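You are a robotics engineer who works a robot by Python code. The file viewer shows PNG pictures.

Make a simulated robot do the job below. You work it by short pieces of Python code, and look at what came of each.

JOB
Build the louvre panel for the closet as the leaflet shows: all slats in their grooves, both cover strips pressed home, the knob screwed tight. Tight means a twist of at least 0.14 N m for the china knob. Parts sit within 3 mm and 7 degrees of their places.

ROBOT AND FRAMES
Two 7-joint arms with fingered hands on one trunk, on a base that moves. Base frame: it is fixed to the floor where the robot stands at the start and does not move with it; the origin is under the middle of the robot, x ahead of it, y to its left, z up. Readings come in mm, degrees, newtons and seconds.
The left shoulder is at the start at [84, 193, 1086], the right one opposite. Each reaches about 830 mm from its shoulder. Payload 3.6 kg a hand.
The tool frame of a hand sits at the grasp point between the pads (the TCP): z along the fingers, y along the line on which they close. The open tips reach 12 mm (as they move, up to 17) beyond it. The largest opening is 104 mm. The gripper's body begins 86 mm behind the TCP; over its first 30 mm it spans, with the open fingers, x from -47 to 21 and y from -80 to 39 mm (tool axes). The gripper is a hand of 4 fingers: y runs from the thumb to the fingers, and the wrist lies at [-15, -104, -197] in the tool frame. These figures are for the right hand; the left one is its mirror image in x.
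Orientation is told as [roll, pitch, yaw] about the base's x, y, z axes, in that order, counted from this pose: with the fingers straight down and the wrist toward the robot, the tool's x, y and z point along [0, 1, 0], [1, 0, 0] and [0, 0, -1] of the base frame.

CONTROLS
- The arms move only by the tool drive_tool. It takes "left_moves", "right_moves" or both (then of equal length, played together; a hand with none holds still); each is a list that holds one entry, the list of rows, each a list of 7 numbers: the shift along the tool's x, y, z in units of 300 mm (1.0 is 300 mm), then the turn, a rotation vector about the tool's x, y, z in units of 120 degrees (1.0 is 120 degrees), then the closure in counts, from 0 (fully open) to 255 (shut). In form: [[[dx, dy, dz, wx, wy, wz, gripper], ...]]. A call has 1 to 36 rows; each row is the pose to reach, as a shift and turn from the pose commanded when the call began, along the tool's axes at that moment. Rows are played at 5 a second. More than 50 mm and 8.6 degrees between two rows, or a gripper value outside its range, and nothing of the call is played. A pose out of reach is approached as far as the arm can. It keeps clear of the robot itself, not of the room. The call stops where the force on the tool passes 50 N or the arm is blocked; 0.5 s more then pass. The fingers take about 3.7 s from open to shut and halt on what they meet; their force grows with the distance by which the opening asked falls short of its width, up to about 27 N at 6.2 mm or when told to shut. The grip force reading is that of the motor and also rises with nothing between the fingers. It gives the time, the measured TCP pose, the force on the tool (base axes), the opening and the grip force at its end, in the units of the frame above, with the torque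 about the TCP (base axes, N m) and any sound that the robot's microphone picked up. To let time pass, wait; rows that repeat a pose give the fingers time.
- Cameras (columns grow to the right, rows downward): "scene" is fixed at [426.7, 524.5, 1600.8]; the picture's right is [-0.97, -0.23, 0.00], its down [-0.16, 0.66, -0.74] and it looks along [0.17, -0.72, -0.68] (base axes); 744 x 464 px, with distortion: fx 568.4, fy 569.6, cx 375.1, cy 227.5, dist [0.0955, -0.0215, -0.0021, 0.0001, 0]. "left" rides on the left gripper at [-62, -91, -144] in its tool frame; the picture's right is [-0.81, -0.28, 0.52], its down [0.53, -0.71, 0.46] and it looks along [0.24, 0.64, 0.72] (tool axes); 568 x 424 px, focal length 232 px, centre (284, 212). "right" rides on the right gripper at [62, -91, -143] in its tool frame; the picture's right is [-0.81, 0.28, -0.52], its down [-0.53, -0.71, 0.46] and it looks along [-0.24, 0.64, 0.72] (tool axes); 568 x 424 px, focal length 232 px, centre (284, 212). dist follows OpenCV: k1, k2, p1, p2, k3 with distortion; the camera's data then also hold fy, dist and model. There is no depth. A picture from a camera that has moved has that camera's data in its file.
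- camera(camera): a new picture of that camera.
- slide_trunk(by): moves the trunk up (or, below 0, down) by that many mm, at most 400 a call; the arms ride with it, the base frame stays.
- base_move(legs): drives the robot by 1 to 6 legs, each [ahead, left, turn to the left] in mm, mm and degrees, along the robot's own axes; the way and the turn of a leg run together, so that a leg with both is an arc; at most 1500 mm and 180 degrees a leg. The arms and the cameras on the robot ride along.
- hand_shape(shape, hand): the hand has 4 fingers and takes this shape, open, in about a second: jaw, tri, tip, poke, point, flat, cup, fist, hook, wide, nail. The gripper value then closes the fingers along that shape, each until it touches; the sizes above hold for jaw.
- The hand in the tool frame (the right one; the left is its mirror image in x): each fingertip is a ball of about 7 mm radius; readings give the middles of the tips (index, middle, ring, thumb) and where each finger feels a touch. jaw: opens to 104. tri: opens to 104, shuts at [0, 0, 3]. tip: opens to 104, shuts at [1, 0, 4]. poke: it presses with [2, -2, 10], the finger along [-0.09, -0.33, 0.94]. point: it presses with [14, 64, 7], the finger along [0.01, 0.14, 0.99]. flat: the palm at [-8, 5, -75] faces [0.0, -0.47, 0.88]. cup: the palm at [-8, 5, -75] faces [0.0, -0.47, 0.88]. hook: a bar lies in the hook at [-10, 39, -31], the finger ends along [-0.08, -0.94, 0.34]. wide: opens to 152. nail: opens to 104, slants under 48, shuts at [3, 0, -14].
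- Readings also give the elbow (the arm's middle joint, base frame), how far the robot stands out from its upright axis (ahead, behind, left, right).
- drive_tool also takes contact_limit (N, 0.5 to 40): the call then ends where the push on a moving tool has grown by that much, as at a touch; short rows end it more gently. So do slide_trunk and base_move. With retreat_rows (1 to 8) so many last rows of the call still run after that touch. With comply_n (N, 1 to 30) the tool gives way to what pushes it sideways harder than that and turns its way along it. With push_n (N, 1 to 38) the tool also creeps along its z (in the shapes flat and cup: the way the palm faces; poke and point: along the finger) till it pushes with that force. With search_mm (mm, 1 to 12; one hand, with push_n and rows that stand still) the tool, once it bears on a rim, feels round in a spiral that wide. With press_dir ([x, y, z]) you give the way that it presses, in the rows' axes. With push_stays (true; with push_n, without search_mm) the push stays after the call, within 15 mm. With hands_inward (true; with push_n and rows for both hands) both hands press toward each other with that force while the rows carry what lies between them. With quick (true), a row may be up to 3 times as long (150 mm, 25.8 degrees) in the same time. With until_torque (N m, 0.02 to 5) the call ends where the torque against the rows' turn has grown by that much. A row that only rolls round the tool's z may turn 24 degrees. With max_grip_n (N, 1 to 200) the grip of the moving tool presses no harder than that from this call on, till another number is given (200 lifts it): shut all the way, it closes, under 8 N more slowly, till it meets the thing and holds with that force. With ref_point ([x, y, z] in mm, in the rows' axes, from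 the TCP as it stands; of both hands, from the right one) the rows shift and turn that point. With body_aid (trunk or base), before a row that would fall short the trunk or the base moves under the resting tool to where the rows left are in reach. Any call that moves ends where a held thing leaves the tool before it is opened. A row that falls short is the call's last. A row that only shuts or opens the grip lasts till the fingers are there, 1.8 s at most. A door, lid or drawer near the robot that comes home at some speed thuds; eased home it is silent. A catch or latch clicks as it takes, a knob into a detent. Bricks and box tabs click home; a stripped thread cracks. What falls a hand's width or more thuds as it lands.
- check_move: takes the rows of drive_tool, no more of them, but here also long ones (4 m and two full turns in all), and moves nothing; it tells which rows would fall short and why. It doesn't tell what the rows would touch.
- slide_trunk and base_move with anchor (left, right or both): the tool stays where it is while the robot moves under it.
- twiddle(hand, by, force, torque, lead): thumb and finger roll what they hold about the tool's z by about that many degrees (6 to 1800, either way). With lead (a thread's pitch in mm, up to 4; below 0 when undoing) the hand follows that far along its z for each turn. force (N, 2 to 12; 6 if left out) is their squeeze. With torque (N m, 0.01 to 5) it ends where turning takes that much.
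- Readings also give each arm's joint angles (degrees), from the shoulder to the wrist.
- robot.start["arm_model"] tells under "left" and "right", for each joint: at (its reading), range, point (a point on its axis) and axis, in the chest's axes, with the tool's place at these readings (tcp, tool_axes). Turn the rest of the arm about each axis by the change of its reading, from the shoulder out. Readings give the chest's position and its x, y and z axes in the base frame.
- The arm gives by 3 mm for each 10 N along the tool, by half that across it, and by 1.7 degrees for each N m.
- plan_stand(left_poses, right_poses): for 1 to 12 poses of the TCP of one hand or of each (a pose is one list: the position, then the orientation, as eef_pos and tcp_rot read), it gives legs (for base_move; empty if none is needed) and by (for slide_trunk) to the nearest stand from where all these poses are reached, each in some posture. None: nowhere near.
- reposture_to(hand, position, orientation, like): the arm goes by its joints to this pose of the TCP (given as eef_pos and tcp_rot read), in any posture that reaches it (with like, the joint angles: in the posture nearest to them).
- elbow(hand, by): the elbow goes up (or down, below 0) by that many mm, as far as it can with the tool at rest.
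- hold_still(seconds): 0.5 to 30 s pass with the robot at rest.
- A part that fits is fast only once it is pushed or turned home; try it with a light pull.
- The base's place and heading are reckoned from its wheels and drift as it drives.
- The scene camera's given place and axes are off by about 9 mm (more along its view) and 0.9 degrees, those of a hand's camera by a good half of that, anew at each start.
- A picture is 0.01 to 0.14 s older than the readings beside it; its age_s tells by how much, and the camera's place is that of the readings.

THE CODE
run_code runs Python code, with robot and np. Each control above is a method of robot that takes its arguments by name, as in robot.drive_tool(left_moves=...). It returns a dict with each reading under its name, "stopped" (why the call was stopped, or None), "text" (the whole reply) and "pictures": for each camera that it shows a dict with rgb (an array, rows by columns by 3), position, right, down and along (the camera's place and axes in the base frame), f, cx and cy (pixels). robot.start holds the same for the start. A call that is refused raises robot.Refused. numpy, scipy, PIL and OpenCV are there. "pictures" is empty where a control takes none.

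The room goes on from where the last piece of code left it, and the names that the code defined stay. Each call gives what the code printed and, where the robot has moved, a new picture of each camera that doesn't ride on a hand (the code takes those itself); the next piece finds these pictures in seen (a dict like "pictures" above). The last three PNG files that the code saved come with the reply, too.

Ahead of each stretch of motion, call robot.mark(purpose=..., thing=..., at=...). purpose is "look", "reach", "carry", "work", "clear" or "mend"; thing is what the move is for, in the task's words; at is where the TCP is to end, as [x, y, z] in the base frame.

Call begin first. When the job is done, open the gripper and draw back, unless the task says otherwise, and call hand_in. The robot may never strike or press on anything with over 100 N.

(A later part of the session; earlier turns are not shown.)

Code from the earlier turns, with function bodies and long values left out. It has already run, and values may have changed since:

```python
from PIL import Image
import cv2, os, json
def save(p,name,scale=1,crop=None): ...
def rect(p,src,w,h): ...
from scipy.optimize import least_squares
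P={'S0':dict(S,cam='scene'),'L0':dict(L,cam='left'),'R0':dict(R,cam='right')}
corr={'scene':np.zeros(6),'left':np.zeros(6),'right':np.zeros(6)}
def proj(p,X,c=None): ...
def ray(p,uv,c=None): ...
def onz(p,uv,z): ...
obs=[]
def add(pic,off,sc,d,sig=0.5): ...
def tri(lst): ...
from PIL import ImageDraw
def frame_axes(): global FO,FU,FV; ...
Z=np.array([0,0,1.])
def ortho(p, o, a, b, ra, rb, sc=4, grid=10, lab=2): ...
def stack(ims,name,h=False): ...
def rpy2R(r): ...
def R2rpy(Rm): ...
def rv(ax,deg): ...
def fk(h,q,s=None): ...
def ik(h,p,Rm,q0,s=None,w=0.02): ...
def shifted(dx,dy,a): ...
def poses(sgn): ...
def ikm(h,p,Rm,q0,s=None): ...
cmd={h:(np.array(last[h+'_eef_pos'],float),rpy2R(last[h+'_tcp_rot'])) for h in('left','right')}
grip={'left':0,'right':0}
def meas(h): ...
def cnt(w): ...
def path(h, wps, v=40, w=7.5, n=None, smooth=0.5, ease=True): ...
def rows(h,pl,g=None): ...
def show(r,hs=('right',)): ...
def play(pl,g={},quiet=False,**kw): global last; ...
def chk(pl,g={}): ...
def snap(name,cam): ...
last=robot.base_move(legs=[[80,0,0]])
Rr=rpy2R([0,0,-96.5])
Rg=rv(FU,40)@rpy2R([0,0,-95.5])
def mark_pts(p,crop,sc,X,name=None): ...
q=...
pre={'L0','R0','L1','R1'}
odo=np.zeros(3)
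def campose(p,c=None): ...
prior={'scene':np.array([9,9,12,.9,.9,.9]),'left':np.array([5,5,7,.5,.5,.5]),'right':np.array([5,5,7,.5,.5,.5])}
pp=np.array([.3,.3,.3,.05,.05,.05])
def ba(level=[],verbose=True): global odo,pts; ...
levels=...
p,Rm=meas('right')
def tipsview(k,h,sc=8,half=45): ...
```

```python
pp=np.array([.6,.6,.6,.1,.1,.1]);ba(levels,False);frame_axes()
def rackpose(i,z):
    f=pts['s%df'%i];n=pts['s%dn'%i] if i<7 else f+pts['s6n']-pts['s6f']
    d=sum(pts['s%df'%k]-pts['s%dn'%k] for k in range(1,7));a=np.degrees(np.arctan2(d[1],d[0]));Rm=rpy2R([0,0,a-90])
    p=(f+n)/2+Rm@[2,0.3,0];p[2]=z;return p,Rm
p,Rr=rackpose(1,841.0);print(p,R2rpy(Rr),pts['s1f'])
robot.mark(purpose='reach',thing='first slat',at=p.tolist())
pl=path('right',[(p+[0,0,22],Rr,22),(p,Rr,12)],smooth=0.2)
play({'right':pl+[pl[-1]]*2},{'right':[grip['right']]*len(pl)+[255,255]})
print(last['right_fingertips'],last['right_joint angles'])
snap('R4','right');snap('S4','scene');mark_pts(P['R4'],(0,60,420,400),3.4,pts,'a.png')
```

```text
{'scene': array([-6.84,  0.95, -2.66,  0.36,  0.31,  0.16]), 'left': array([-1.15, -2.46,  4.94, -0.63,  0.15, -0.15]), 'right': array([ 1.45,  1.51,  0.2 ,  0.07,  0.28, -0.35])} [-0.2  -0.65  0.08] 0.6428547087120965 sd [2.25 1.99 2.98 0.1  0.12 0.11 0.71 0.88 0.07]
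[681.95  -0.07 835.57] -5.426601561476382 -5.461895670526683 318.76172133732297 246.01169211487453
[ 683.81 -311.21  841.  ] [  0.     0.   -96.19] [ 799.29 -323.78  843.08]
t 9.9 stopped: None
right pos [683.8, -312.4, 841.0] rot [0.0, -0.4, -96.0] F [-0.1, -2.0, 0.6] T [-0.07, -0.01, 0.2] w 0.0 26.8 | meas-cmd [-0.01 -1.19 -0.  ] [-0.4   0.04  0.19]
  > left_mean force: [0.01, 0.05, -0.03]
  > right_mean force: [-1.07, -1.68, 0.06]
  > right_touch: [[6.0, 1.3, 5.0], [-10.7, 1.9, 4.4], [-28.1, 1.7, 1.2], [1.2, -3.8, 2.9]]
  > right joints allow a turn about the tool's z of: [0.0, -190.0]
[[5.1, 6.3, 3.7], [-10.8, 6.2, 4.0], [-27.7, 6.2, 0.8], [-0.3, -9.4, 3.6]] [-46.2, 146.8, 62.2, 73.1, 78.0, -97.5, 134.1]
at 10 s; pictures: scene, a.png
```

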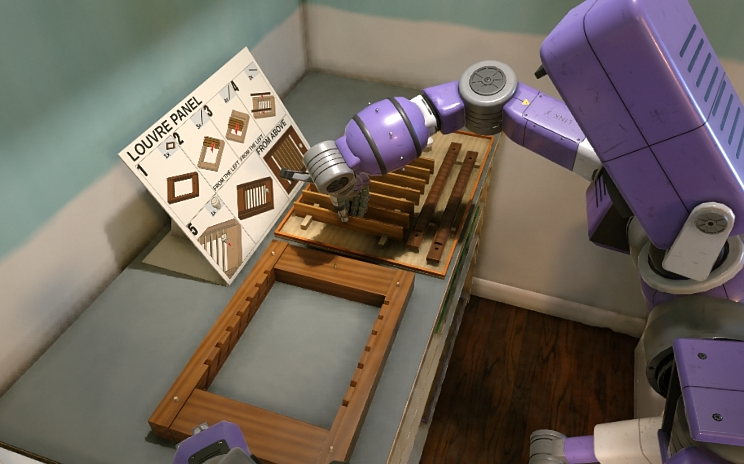

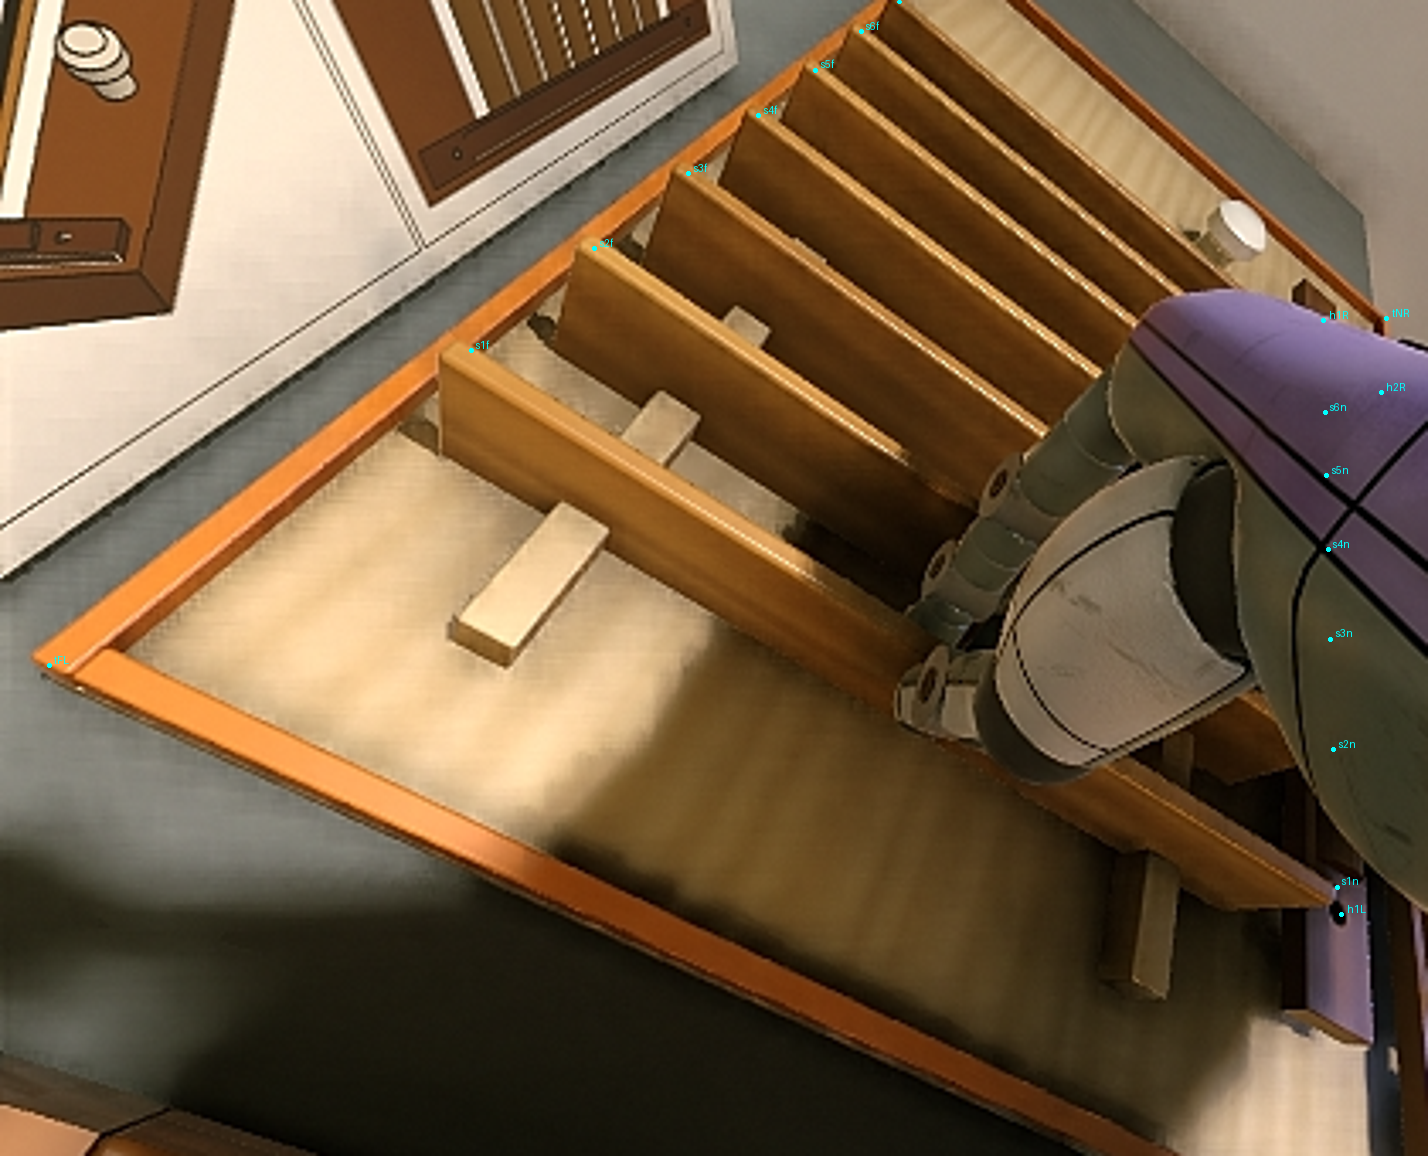

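```python
ZT=pts['NR'][2]+2
yawF=np.degrees(np.arctan2(FU[1],FU[0]))
Rg=rv(FU,38)@rpy2R([0,0,yawF-90])
mouth=np.r_[FO[:2],ZT]-116*FV
pg=mouth-Rg[:,2]*(36+14)+2*FU
p0=cmd['right'][0]
pl=path('right',[(p0+[0,0,22],Rr,12),(p0+[0,3,62],Rr,30),(pg-Rg[:,2]*28,Rg),(pg,Rg,20)],smooth=0.4)
print(pg,len(pl));t=robot.check_move(right_moves=rows('right',pl))['text'];print(t)
if t.startswith('every'):
    robot.mark(purpose='carry',thing='first slat',at=(pg+Rg[:,2]*28).tolist())
    play({'right':pl});print(last['right_fingertips'],last['right_joint angles'])
    snap('R5','right');snap('S5','scene');snap('L5','left');mark_pts(P['R5'],(0,0,568,424),2.5,pts,'a.png');mark_pts(P['L5'],(300,0,568,160),5,{},'b.png')
```

```text
[ 670.03 -146.38  878.44] 11
every row is in reach
right fingertips at the last pose, as now bent (base frame): [[675.0, -149.0, 872.0], [658.0, -148.0, 871.0], [641.0, -148.0, 874.0], [670.0, -137.0, 882.0]]
t 12.6 stopped: None
right pos [668.7, -146.8, 877.3] rot [0.2, 37.6, -95.2] F [0.7, -0.7, 0.3] T [0.02, -0.02, -0.01] w 0.0 27.6 | meas-cmd [-1.33 -0.42 -1.14] [-0.41 -0.12  0.12]
  > right_touch: [[5.6, 3.6, 4.4], [-11.3, 2.0, 3.0], [-27.1, 0.0, 0.1], [-0.3, -3.6, 2.5]]
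  > right joints allow a turn about the tool's z of: [20.0, -100.0]
[[6.4, 6.2, 5.4], [-12.4, 5.1, 3.4], [-27.6, 3.9, 0.1], [0.6, -8.4, 2.2]] [-49.0, 141.7, 80.4, 83.5, 96.8, -85.3, 139.7]
at 13 s; pictures: scene, a.png, b.png
```

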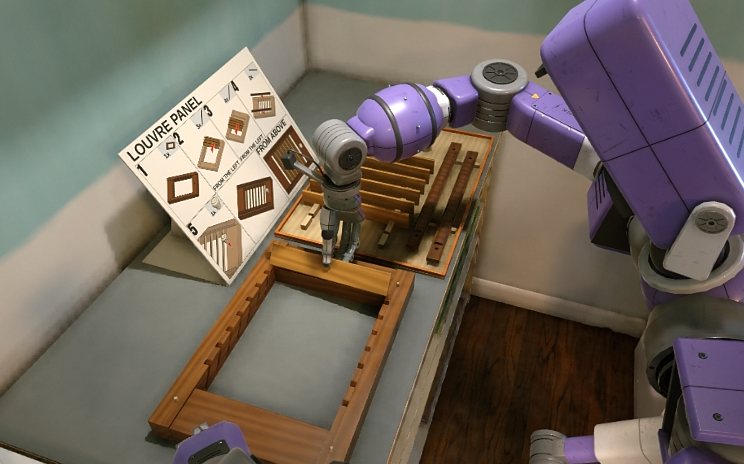

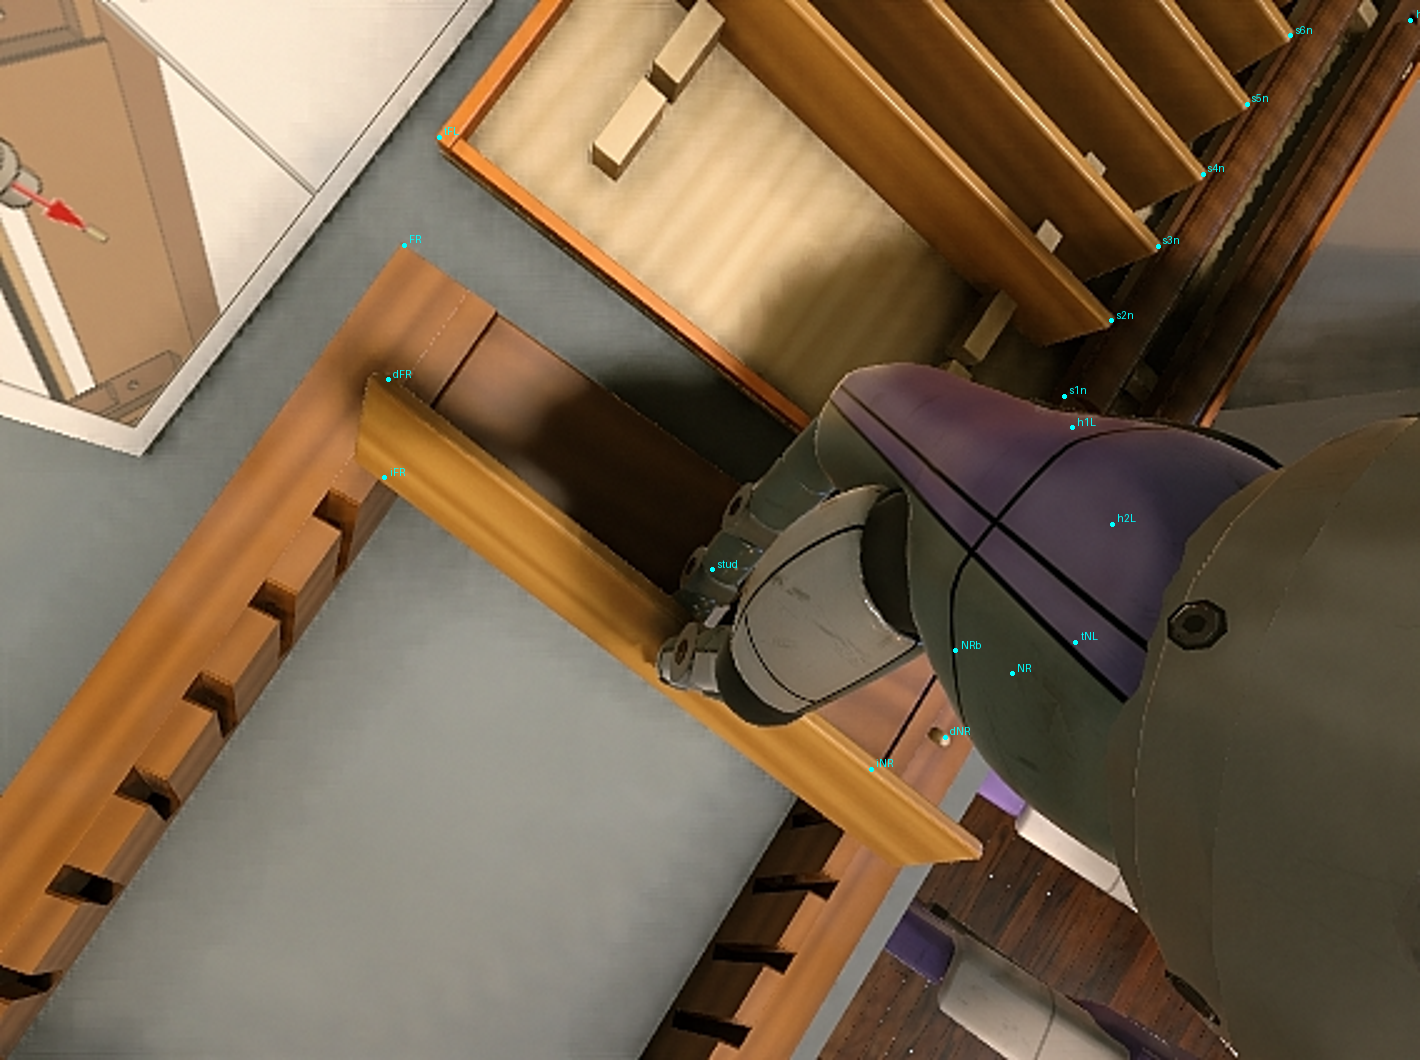

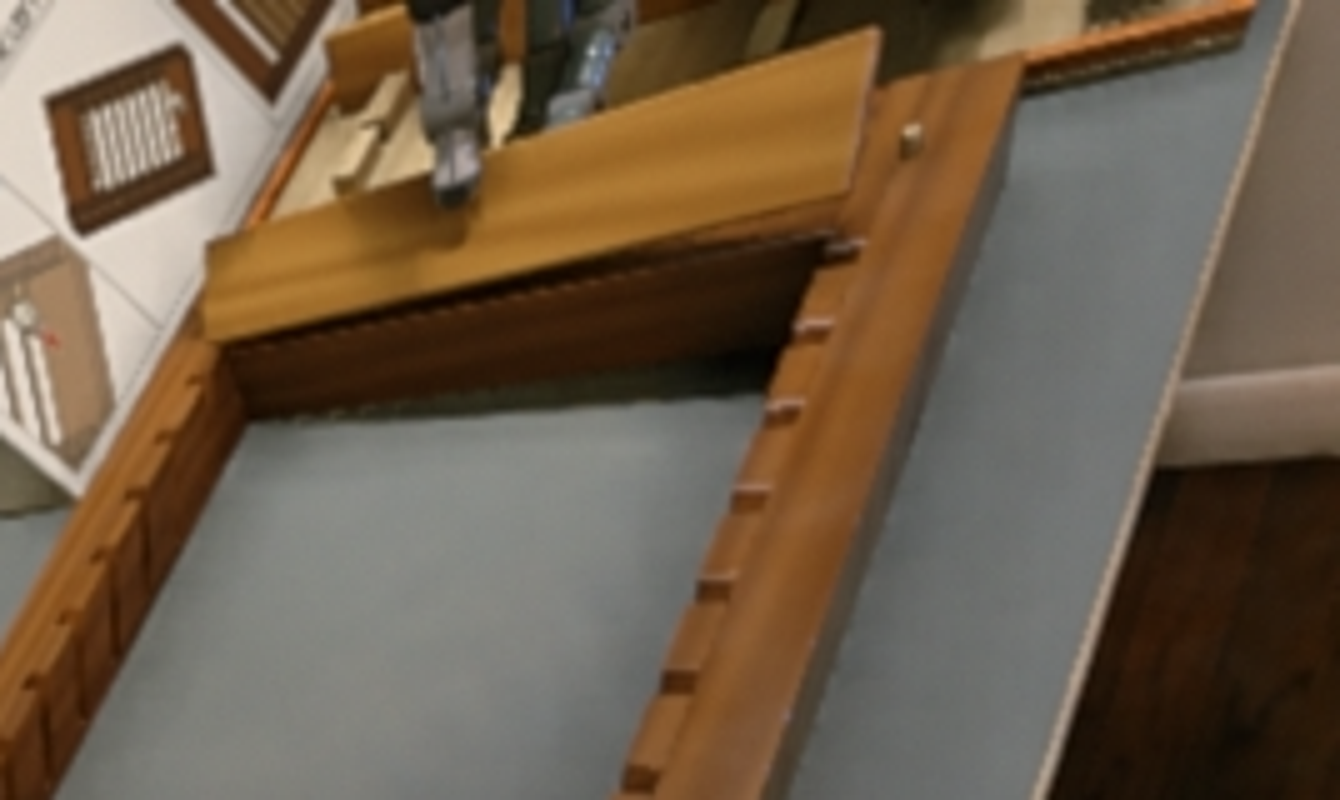

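```python
mark_pts(P['R5'],(60,130,200,300),8,{},'a.png');mark_pts(P['R5'],(255,265,410,424),8,{},'b.png');mark_pts(P['R5'],(150,0,530,150),4,{},'c.png')
```

```text
at 13 s; pictures: a.png, b.png, c.png
```

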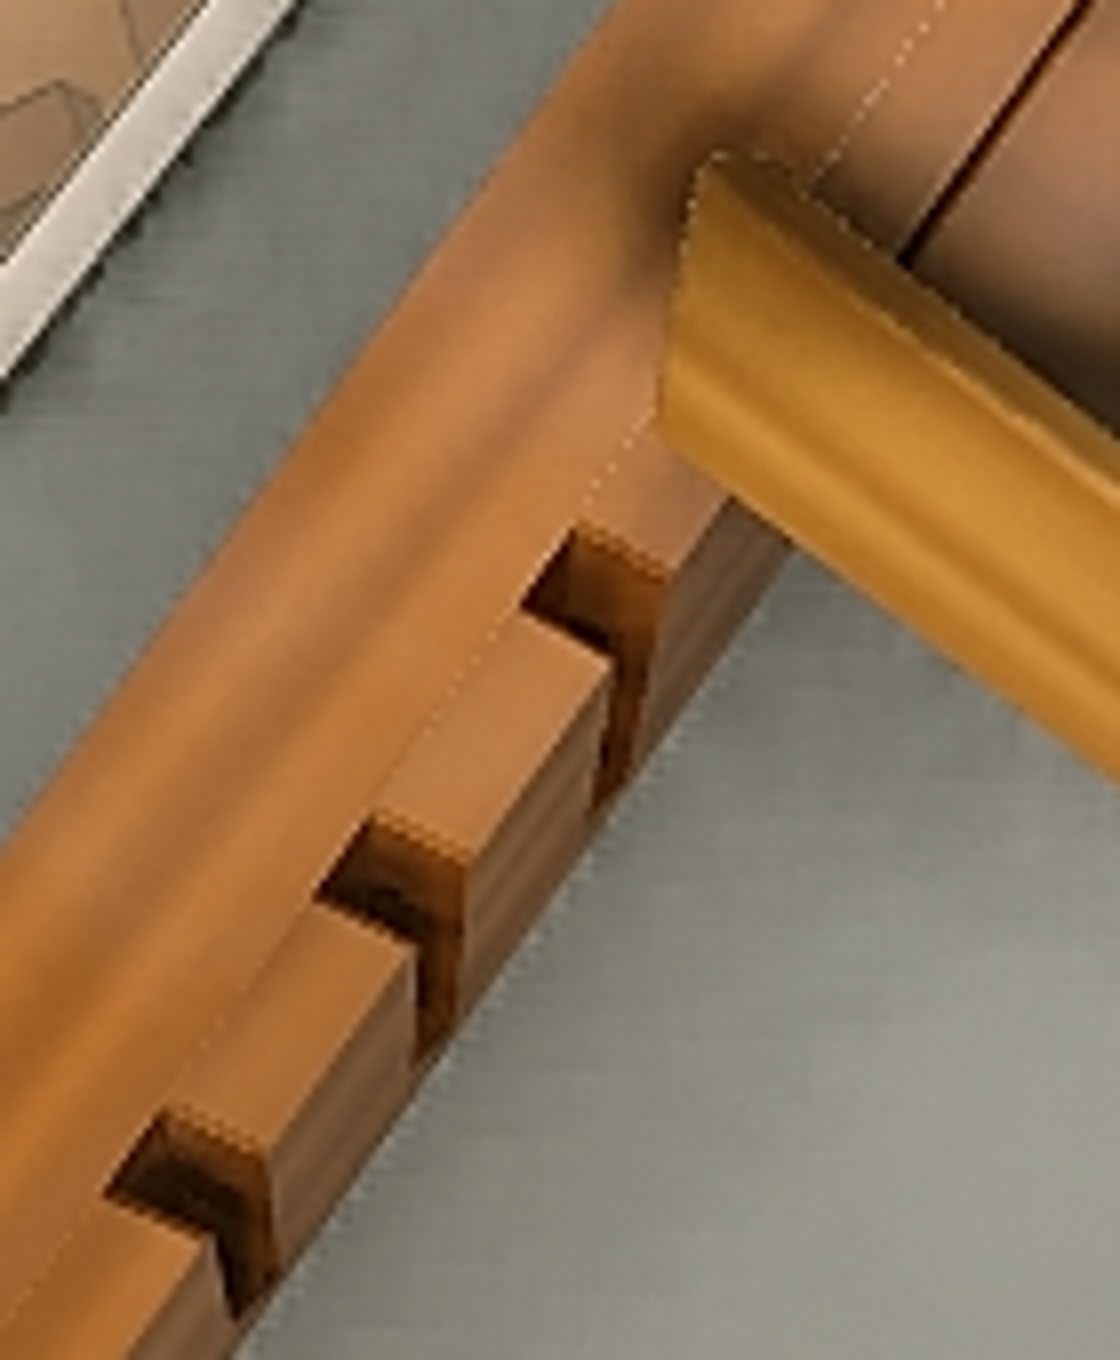

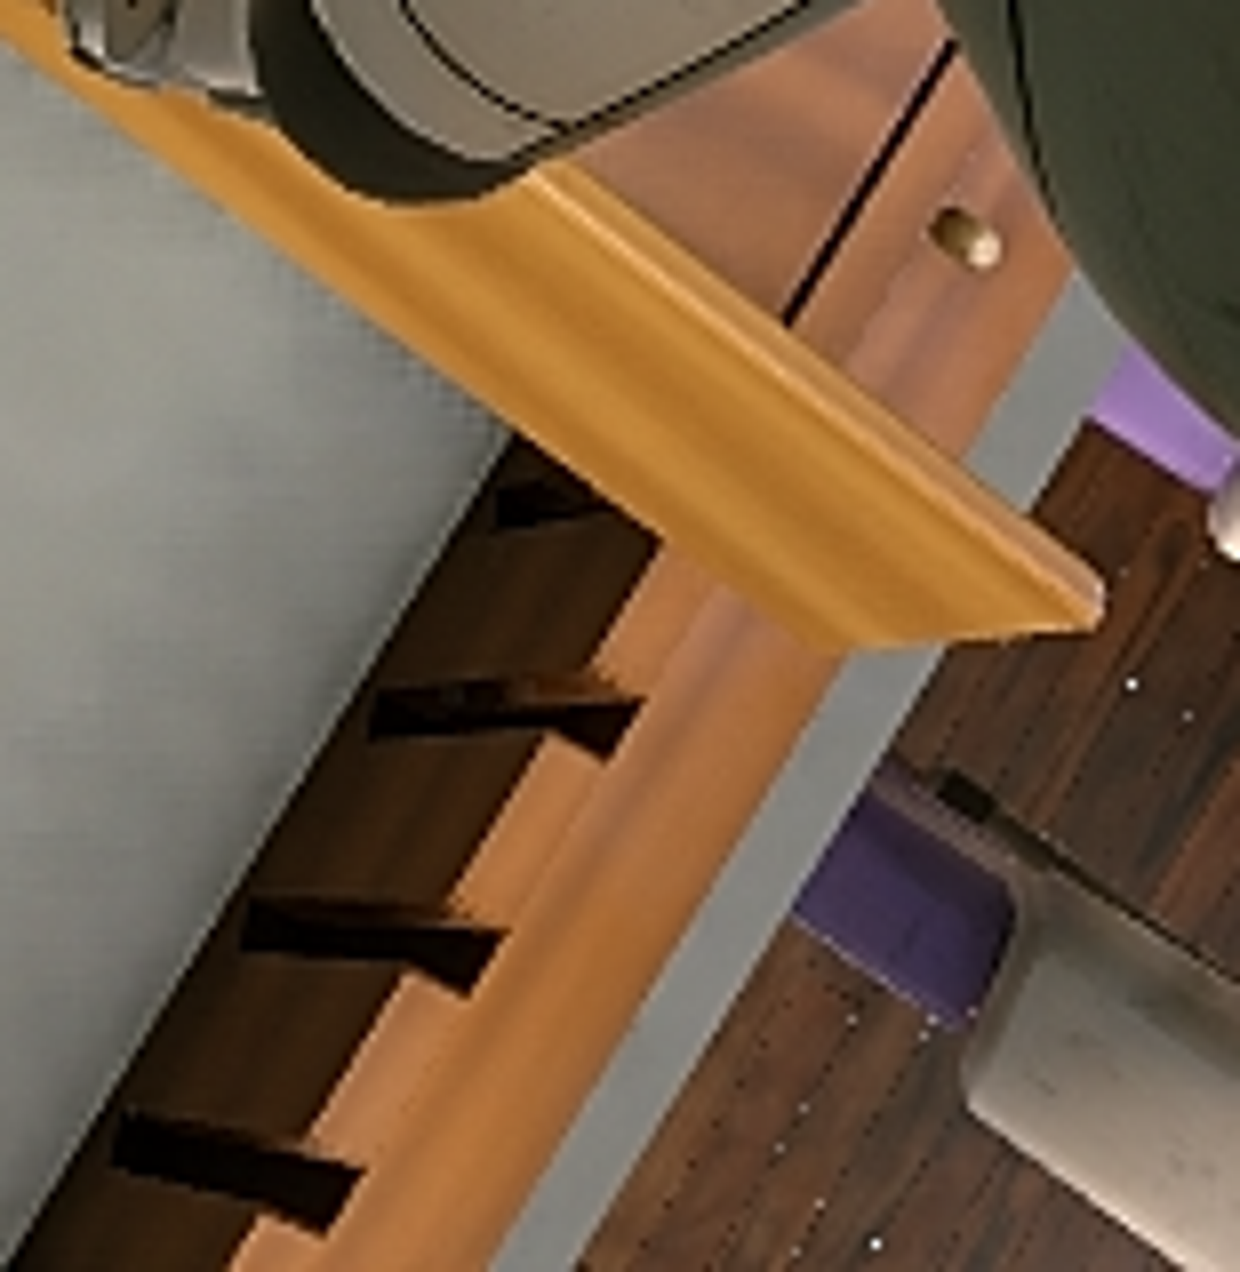

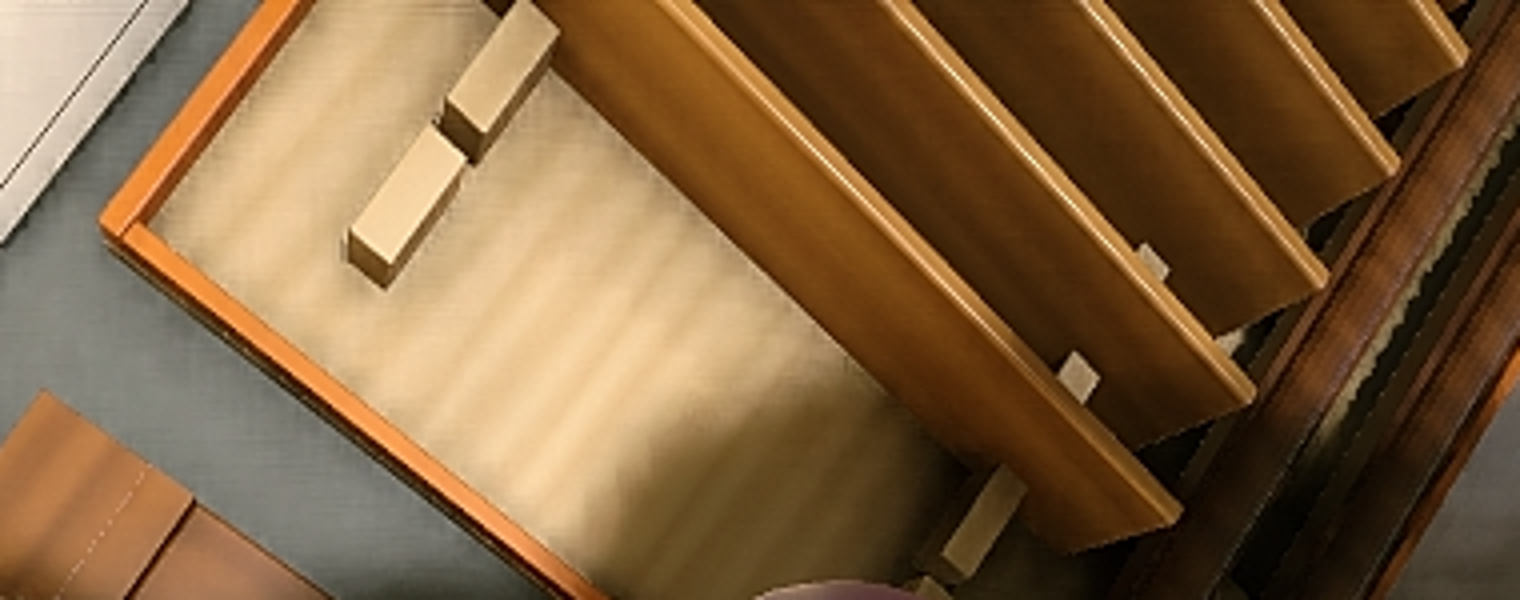

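```python
add('R5',(150,0),4,dict(tFL=(98,219),FR=(46,390),s2n=(1182,514),s3n=(1255,395),s4n=(1328,280),s5n=(1399,166),s6n=(1468,58)))
add('R5',(255,265),8,dict(dNR=(978,246)))
add('R4',(0,60),3.4,dict(tFL=(32,658),s2f=(584,242),s3f=(681,168),s4f=(753,110),s5f=(810,65),s6f=(857,28)))
ba(levels,False);frame_axes();print({k:pts[k] for k in('NR','NRb','iFR','s2f','stud','h1L')})
from scipy.ndimage import map_coordinates
from matplotlib.path import Path as MP
handpoly={'right':np.array([[648,690],[660,640],[668,580],[690,530],[740,455],[805,415],[835,365],[880,355],[950,365],[1040,392],[1200,410],[1285,455],[1350,420],[1425,405],[1425,1065],[1150,1065],[1105,865],[1010,800],[950,720],[925,665],[800,735],[770,740],[720,715],[670,700]])/2.5}
handpoly['left']=np.array([[0,450],[400,370],[520,350],[600,400],[710,480],[700,560],[640,580],[830,860],[790,910],[690,870],[470,690],[250,900],[200,1065],[0,1065]])/2.5
def inpoly(poly,uv):return np.array([cv2.pointPolygonTest(np.float32(poly),(float(a),float(b)),False)>=0 for a,b in uv])
def find_edges(p,X,T,rng=2.5,thr=9):
    uv=proj(p,X);t=proj(p,X+T*.5)-uv;t/=np.linalg.norm(t,axis=1)[:,None];n=np.c_[-t[:,1],t[:,0]]
    if 'sp' not in p:p['sp']=[cv2.GaussianBlur(p['rgb'][...,c].astype(np.float32),(0,0),.6) for c in range(3)]
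    s=np.arange(-rng-.75,rng+.76,.25);G=uv[:,None,None]+s[None,:,None,None]*n[:,None,None]+np.array([-1,0,1.])[None,None,:,None]*t[:,None,None]-.5
    pr=np.stack([map_coordinates(c,[G[...,1],G[...,0]],order=3,mode='nearest').mean(2) for c in p['sp']],-1)
    g=np.linalg.norm(pr[:,4:]-pr[:,:-4],axis=2);s=s[2:-2]
    pk=np.zeros_like(g,bool);pk[:,1:-1]=(g[:,1:-1]>=g[:,2:])&(g[:,1:-1]>=g[:,:-2])
    i=np.argmax(g*pk*np.exp(-.5*(s/rng*1.2)**2),1);a=np.arange(len(i));ok=pk[a,i]&(g[a,i]>thr);i=np.clip(i,1,len(s)-2)
    dl=.5*(g[a,i-1]-g[a,i+1])/np.minimum(g[a,i-1]-2*g[a,i]+g[a,i+1],-1e-6)
    H,W=p['rgb'].shape[:2];ok&=(uv[:,0]>4)&(uv[:,0]<W-4)&(uv[:,1]>4)&(uv[:,1]<H-4)&((X-p['position'])@p['along']>30)
    if p['cam'] in handpoly:ok&=~inpoly(handpoly[p['cam']],uv)
    for m in p.get('mask',[]):ok&=~inpoly(m,uv)
    return ok,uv+n*(s[i]+.25*np.clip(dl,-1,1))[:,None],n
FN=['x','y','z','yaw','H','U0','V0','Ui','Vi','Ug','v4','pitch','m','al','drop']
FP=np.array([FO[0],FO[1],pts['NR'][2],np.degrees(np.arctan2(FU[1],FU[0])),37.5,143.8,198.5,109.5,131.6,119.7,-15.3,33.9,9.5,40,1.5])
def FT(fp):return fp[:3],rv(Z,fp[3])
def frame_segs(fp):
    H,U0,V0,Ui,Vi,Ug,v4,pi,m,al,dr=fp[4:];ta=np.tan(np.radians(al));s=[]
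    for e in(1,-1):
        s+=[([e*U0,-V0,0],[e*U0,V0,0],14),([e*U0,-V0,-H],[e*U0,V0,-H],8),([e*Ui,-Vi,-H],[e*Ui,Vi,-H],8),([-Ui,e*V0,-dr],[Ui,e*V0,-dr],10),([-Ui,e*Vi,-dr],[Ui,e*Vi,-dr],10),([-Ui,e*Vi,-H],[Ui,e*Vi,-H],6),([-U0,e*V0,-H],[U0,e*V0,-H],6),([Ui,e*V0,0],[U0,e*V0,0],3),([-Ui,e*V0,0],[-U0,e*V0,0],3)]
        for k in range(7):
            v=v4+(k-3)*pi;a,b=v-m/2,v+m/2
            s+=[([e*Ug,a,0],[e*Ug,b,0],2),([e*Ui,a,0],[e*Ug,a,0],2),([e*Ui,b,0],[e*Ug,b,0],2),([e*Ui,b,0],[e*Ui,a+pi,0],2),([e*Ui,a,0],[e*Ui,a+26*ta,-26],3),([e*Ui,b,0],[e*Ui,b+24*ta,-24],3)]
    return s
def samp(s):
    X=np.concatenate([np.array(a)+np.outer(np.arange(1,n+1)/(n+1),np.subtract(b,a)) for a,b,n in s])
    T=np.concatenate([np.tile(np.subtract(b,a)/np.linalg.norm(np.subtract(b,a)),(n,1)) for a,b,n in s]);return X,T
def hitbox(X,o,lo,hi):
    d=o-X;d[np.abs(d)<1e-9]=1e-9;t1=(np.array(lo)-X)/d;t2=(np.array(hi)-X)/d
    a=np.minimum(t1,t2).max(1);b=np.maximum(t1,t2).min(1);return (b>a)&(b>0)
def frame_vis(fp,X,o):
    H,U0,V0,Ui,Vi=fp[4:9];e=.15;c,Rm=FT(fp);o=Rm.T@(o-c)
    return ~(hitbox(X,o,[Ui+e,-V0+e,-H+e],[U0-e,V0-e,-e])|hitbox(X,o,[-U0+e,-V0+e,-H+e],[-Ui-e,V0-e,-e])|hitbox(X,o,[-Ui-1,Vi+e,-H+e],[Ui+1,V0-e,-fp[14]-e])|hitbox(X,o,[-Ui-1,-V0+e,-H+e],[Ui+1,-Vi-e,-fp[14]-e]))
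def frame_meas(p,rng):
    X,T=samp(frame_segs(FP));c,Rm=FT(FP);ok,e,n=find_edges(p,X@Rm.T+c,T@Rm.T,rng);ok&=frame_vis(FP,X,campose(p)[0]);return ok,e[ok],n[ok]
def fit_frame(ks,rng):
    global FP
    M={k:frame_meas(P[k],rng) for k in ks};fp0=FP.copy()
    def f(x):
        X,_=samp(frame_segs(x[:15]));c,Rm=FT(x);X=X@Rm.T+c;r=[(x[:15]-fp0)/5]
        for i,k in enumerate(ks):
            dc=x[15+6*i:21+6*i];ok,e,n=M[k];r+=[dc/pp,((proj(P[k],X[ok],corr[P[k]['cam']]+dc)-e)*n).sum(1)/.5]
        return np.concatenate(r)
    s=least_squares(f,np.r_[FP,np.concatenate([P[k].get('dc',np.zeros(6)) for k in ks])],loss='cauchy',x_scale='jac',max_nfev=25)
    FP=s.x[:15]
    for i,k in enumerate(ks):P[k]['dc']=s.x[15+6*i:21+6*i]
    print(dict(zip(FN,FP.round(2).tolist())),np.median(np.abs(s.fun))*.5,[M[k][0].sum() for k in ks])
P['R5']['mask']=[np.array([[345,465],[365,360],[395,365],[995,845],[985,870],[895,875]])/2.5]
ks=['S1','L0','L1','L2','R0','R1','R2','R5']
for rng in(3,2,1.5):fit_frame(ks,rng)
for k in ks:print(k,P[k]['dc'])
def wire(p,crop,sc,segs):
    im=Image.fromarray(p['rgb']).crop(crop);im=im.resize((int(im.width*sc),int(im.height*sc)),Image.BICUBIC);d=ImageDraw.Draw(im)
    for a,b,col in segs:
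        X=np.linspace(a,b,6)
        if ((X-p['position'])@p['along']).min()>20:d.line([tuple(x) for x in (proj(p,X)-crop[:2])*sc],fill=col)
    return im
def fsegs():
    c,Rm=FT(FP);return [(Rm@a+c,Rm@b+c,(0,255,255)) for a,b,_ in frame_segs(FP)]
wire(P['R5'],(0,80,420,424),3.4,fsegs()).save('a.png')
```

```text
{'scene': array([-6.42,  0.07, -3.24,  0.38,  0.28,  0.13]), 'left': array([-1.41, -3.3 ,  4.2 , -0.65,  0.14, -0.2 ]), 'right': array([ 2.88,  0.81, -0.24,  0.08,  0.24, -0.44])} [-0.25 -0.61  0.05] 0.6467029535619361 sd [1.02 0.83 1.09 0.09 0.09 0.1  0.7  0.86 0.07]
[682.12  -0.65 836.55] -5.378523831036504 -5.431738745943092 318.846057238917 246.07477338286327
{'NR': array([ 520.65, -185.15,  838.12]), 'NRb': array([ 520.49, -184.86,  800.18]), 'iFR': array([ 779.32, -142.27,  836.55]), 's2f': array([ 795.46, -363.87,  844.24]), 'stud': array([ 666.66, -165.  ,  842.47]), 'h1L': array([ 537.25, -301.25,  824.26])}
Traceback (most recent call last):
  File "code22", line 7, in <module>
    from matplotlib.path import Path as MP
ModuleNotFoundError: No module named 'matplotlib'
at 13 s; pictures: none, as the robot has not moved
```

```python
handpoly={'right':np.array([[648,690],[655,640],[668,580],[690,530],[740,455],[805,415],[835,365],[880,355],[950,365],[1040,392],[1200,410],[1285,455],[1350,420],[1425,405],[1425,1065],[1150,1065],[1105,865],[1010,800],[950,720],[925,665],[800,735],[770,740],[720,715],[670,700]])/2.5}
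handpoly['left']=np.array([[0,450],[400,370],[520,350],[600,400],[710,480],[700,560],[640,580],[830,860],[790,910],[690,870],[470,690],[250,900],[200,1065],[0,1065]])/2.5
def inpoly(poly,uv):return np.array([cv2.pointPolygonTest(np.float32(poly),(float(a),float(b)),False)>=0 for a,b in uv])
def find_edges(p,X,T,rng=2.5,thr=9):
    uv=proj(p,X);t=proj(p,X+T*.5)-uv;t/=np.linalg.norm(t,axis=1)[:,None];n=np.c_[-t[:,1],t[:,0]]
    if 'sp' not in p:p['sp']=[cv2.GaussianBlur(p['rgb'][...,c].astype(np.float32),(0,0),.6) for c in range(3)]
    s=np.arange(-rng-.75,rng+.76,.25);G=uv[:,None,None]+s[None,:,None,None]*n[:,None,None]+np.array([-1,0,1.])[None,None,:,None]*t[:,None,None]-.5
    pr=np.stack([map_coordinates(c,[G[...,1],G[...,0]],order=3,mode='nearest').mean(2) for c in p['sp']],-1)
    g=np.linalg.norm(pr[:,4:]-pr[:,:-4],axis=2);s=s[2:-2]
    pk=np.zeros_like(g,bool);pk[:,1:-1]=(g[:,1:-1]>=g[:,2:])&(g[:,1:-1]>=g[:,:-2])
    i=np.argmax(g*pk*np.exp(-.5*(s/rng*1.2)**2),1);a=np.arange(len(i));ok=pk[a,i]&(g[a,i]>thr);i=np.clip(i,1,len(s)-2)
    dl=.5*(g[a,i-1]-g[a,i+1])/np.minimum(g[a,i-1]-2*g[a,i]+g[a,i+1],-1e-6)
    H,W=p['rgb'].shape[:2];ok&=(uv[:,0]>4)&(uv[:,0]<W-4)&(uv[:,1]>4)&(uv[:,1]<H-4)&((X-p['position'])@p['along']>30)
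    if p['cam'] in handpoly:ok&=~inpoly(handpoly[p['cam']],uv)
    for m in p.get('mask',[]):ok&=~inpoly(m,uv)
    return ok,uv+n*(s[i]+.25*np.clip(dl,-1,1))[:,None],n
FN=['x','y','z','yaw','H','U0','V0','Ui','Vi','Ug','v4','pitch','m','al','drop']
FP=np.array([FO[0],FO[1],pts['NR'][2],np.degrees(np.arctan2(FU[1],FU[0])),37.8,143.8,198.5,109.5,131.6,119.7,-15.3,33.9,9.5,40,1.5])
def FT(fp):return fp[:3],rv(Z,fp[3])
def frame_segs(fp):
    H,U0,V0,Ui,Vi,Ug,v4,pi,m,al,dr=fp[4:];ta=np.tan(np.radians(al));s=[]
    for e in(1,-1):
        s+=[([e*U0,-V0,0],[e*U0,V0,0],14),([e*U0,-V0,-H],[e*U0,V0,-H],8),([e*Ui,-Vi,-H],[e*Ui,Vi,-H],8),([-Ui,e*V0,-dr],[Ui,e*V0,-dr],10),([-Ui,e*Vi,-dr],[Ui,e*Vi,-dr],10),([-Ui,e*Vi,-H],[Ui,e*Vi,-H],6),([-U0,e*V0,-H],[U0,e*V0,-H],6),([Ui,e*V0,0],[U0,e*V0,0],3),([-Ui,e*V0,0],[-U0,e*V0,0],3)]
        for k in range(7):
            v=v4+(k-3)*pi;a,b=v-m/2,v+m/2
            s+=[([e*Ug,a,0],[e*Ug,b,0],2),([e*Ui,a,0],[e*Ug,a,0],2),([e*Ui,b,0],[e*Ug,b,0],2),([e*Ui,b,0],[e*Ui,a+pi,0],2),([e*Ui,a,0],[e*Ui,a+26*ta,-26],3),([e*Ui,b,0],[e*Ui,b+24*ta,-24],3)]
    return s
def samp(s):
    A=np.array([x[0] for x in s],float);B=np.array([x[1] for x in s],float);N=np.array([x[2] for x in s]);i=np.repeat(np.arange(len(s)),N)
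    fr=(np.arange(len(i))-np.repeat(np.cumsum(N)-N,N)+1)/(N[i]+1);D=B-A
    return A[i]+fr[:,None]*D[i],(D/np.linalg.norm(D,axis=1)[:,None])[i]
def hitbox(X,o,lo,hi):
    d=o-X;d[np.abs(d)<1e-9]=1e-9;t1=(np.array(lo)-X)/d;t2=(np.array(hi)-X)/d
    a=np.minimum(t1,t2).max(1);b=np.maximum(t1,t2).min(1);return (b>a)&(b>0)
def frame_vis(fp,X,o):
    H,U0,V0,Ui,Vi=fp[4:9];e=.15;c,Rm=FT(fp);o=Rm.T@(o-c)
    return ~(hitbox(X,o,[Ui+e,-V0+e,-H+e],[U0-e,V0-e,-e])|hitbox(X,o,[-U0+e,-V0+e,-H+e],[-Ui-e,V0-e,-e])|hitbox(X,o,[-Ui-1,Vi+e,-H+e],[Ui+1,V0-e,-fp[14]-e])|hitbox(X,o,[-Ui-1,-V0+e,-H+e],[Ui+1,-Vi-e,-fp[14]-e]))
def frame_meas(p,rng):
    X,T=samp(frame_segs(FP));c,Rm=FT(FP);ok,e,n=find_edges(p,X@Rm.T+c,T@Rm.T,rng);ok&=frame_vis(FP,X,campose(p)[0]);return ok,e[ok],n[ok]
def fit_frame(ks,rng):
    global FP
    M={k:frame_meas(P[k],rng) for k in ks};fp0=FP.copy()
    def f(x):
        X,_=samp(frame_segs(x[:15]));c,Rm=FT(x);X=X@Rm.T+c;r=[(x[:15]-fp0)/5]
        for i,k in enumerate(ks):
            dc=x[15+6*i:21+6*i];ok,e,n=M[k];z=((proj(P[k],X[ok],corr[P[k]['cam']]+dc)-e)*n).sum(1)/.4
            r+=[dc/pp*1.5,np.sign(z)*np.sqrt(np.log1p(z*z))]
        return np.concatenate(r)
    s=least_squares(f,np.r_[FP,np.concatenate([P[k].get('dc',np.zeros(6)) for k in ks])],x_scale='jac',max_nfev=25)
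    FP=s.x[:15]
    for i,k in enumerate(ks):P[k]['dc']=s.x[15+6*i:21+6*i]
    print(dict(zip(FN,FP.round(2).tolist())),np.median(np.abs(s.fun))*.4,[int(M[k][0].sum()) for k in ks])
P['R5']['mask']=[np.array([[345,465],[365,360],[395,365],[995,845],[985,870],[895,875]])/2.5]
ks=['S1','L0','L1','L2','R0','R1','R2','R5']
for rng in(3,2,1.5):fit_frame(ks,rng)
for k in ks:print(k,P[k]['dc'])
def wire(p,crop,sc,segs):
    im=Image.fromarray(p['rgb']).crop(crop);im=im.resize((int(im.width*sc),int(im.height*sc)),Image.BICUBIC);d=ImageDraw.Draw(im)
    for a,b,col in segs:
        X=np.linspace(a,b,6)
        if ((X-p['position'])@p['along']).min()>20:d.line([tuple(x) for x in (proj(p,X)-crop[:2])*sc],fill=col)
    return im
def fsegs():
    c,Rm=FT(FP);return [(Rm@a+c,Rm@b+c,(0,255,255)) for a,b,_ in frame_segs(FP)]
wire(P['R5'],(0,80,420,424),3.4,fsegs()).save('a.png');wire(P['S5'],(255,225,420,330),8,[]).save('b.png')
```

```text
{'x': 681.9, 'y': -0.35, 'z': 839.07, 'yaw': -5.38, 'H': 38.99, 'U0': 144.11, 'V0': 199.06, 'Ui': 110.12, 'Vi': 131.82, 'Ug': 120.12, 'v4': -14.5, 'pitch': 33.82, 'm': 8.57, 'al': 39.59, 'drop': 1.94} 0.13652027336158448 [244, 212, 238, 242, 243, 140, 107, 148]
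{'x': 681.84, 'y': -0.37, 'z': 839.21, 'yaw': -5.38, 'H': 38.95, 'U0': 144.09, 'V0': 199.0, 'Ui': 110.1, 'Vi': 131.78, 'Ug': 120.11, 'v4': -14.44, 'pitch': 33.83, 'm': 8.57, 'al': 39.49, 'drop': 1.98} 0.12800101595467706 [241, 209, 234, 233, 242, 141, 107, 149]
{'x': 681.83, 'y': -0.38, 'z': 839.22, 'yaw': -5.38, 'H': 38.93, 'U0': 144.08, 'V0': 198.99, 'Ui': 110.09, 'Vi': 131.78, 'Ug': 120.11, 'v4': -14.46, 'pitch': 33.83, 'm': 8.59, 'al': 39.55, 'drop': 2.0} 0.12721019767963757 [236, 209, 233, 232, 242, 141, 107, 148]
S1 [ 0.37  0.07 -0.92  0.01 -0.   -0.02]
L0 [0.01 0.34 0.39 0.01 0.03 0.07]
L1 [-0.17 -0.32  0.76 -0.02  0.01  0.02]
L2 [ 0.3  -0.63  0.46  0.06  0.09 -0.01]
R0 [-0.13  0.18 -0.16  0.02 -0.03 -0.07]
R1 [-0.09 -0.22  0.05  0.02 -0.02  0.02]
R2 [-0.07 -0.17 -0.12  0.06 -0.06  0.03]
R5 [ 0.3   0.15 -0.2   0.04 -0.12 -0.09]
at 13 s; pictures: a.png, b.png
```

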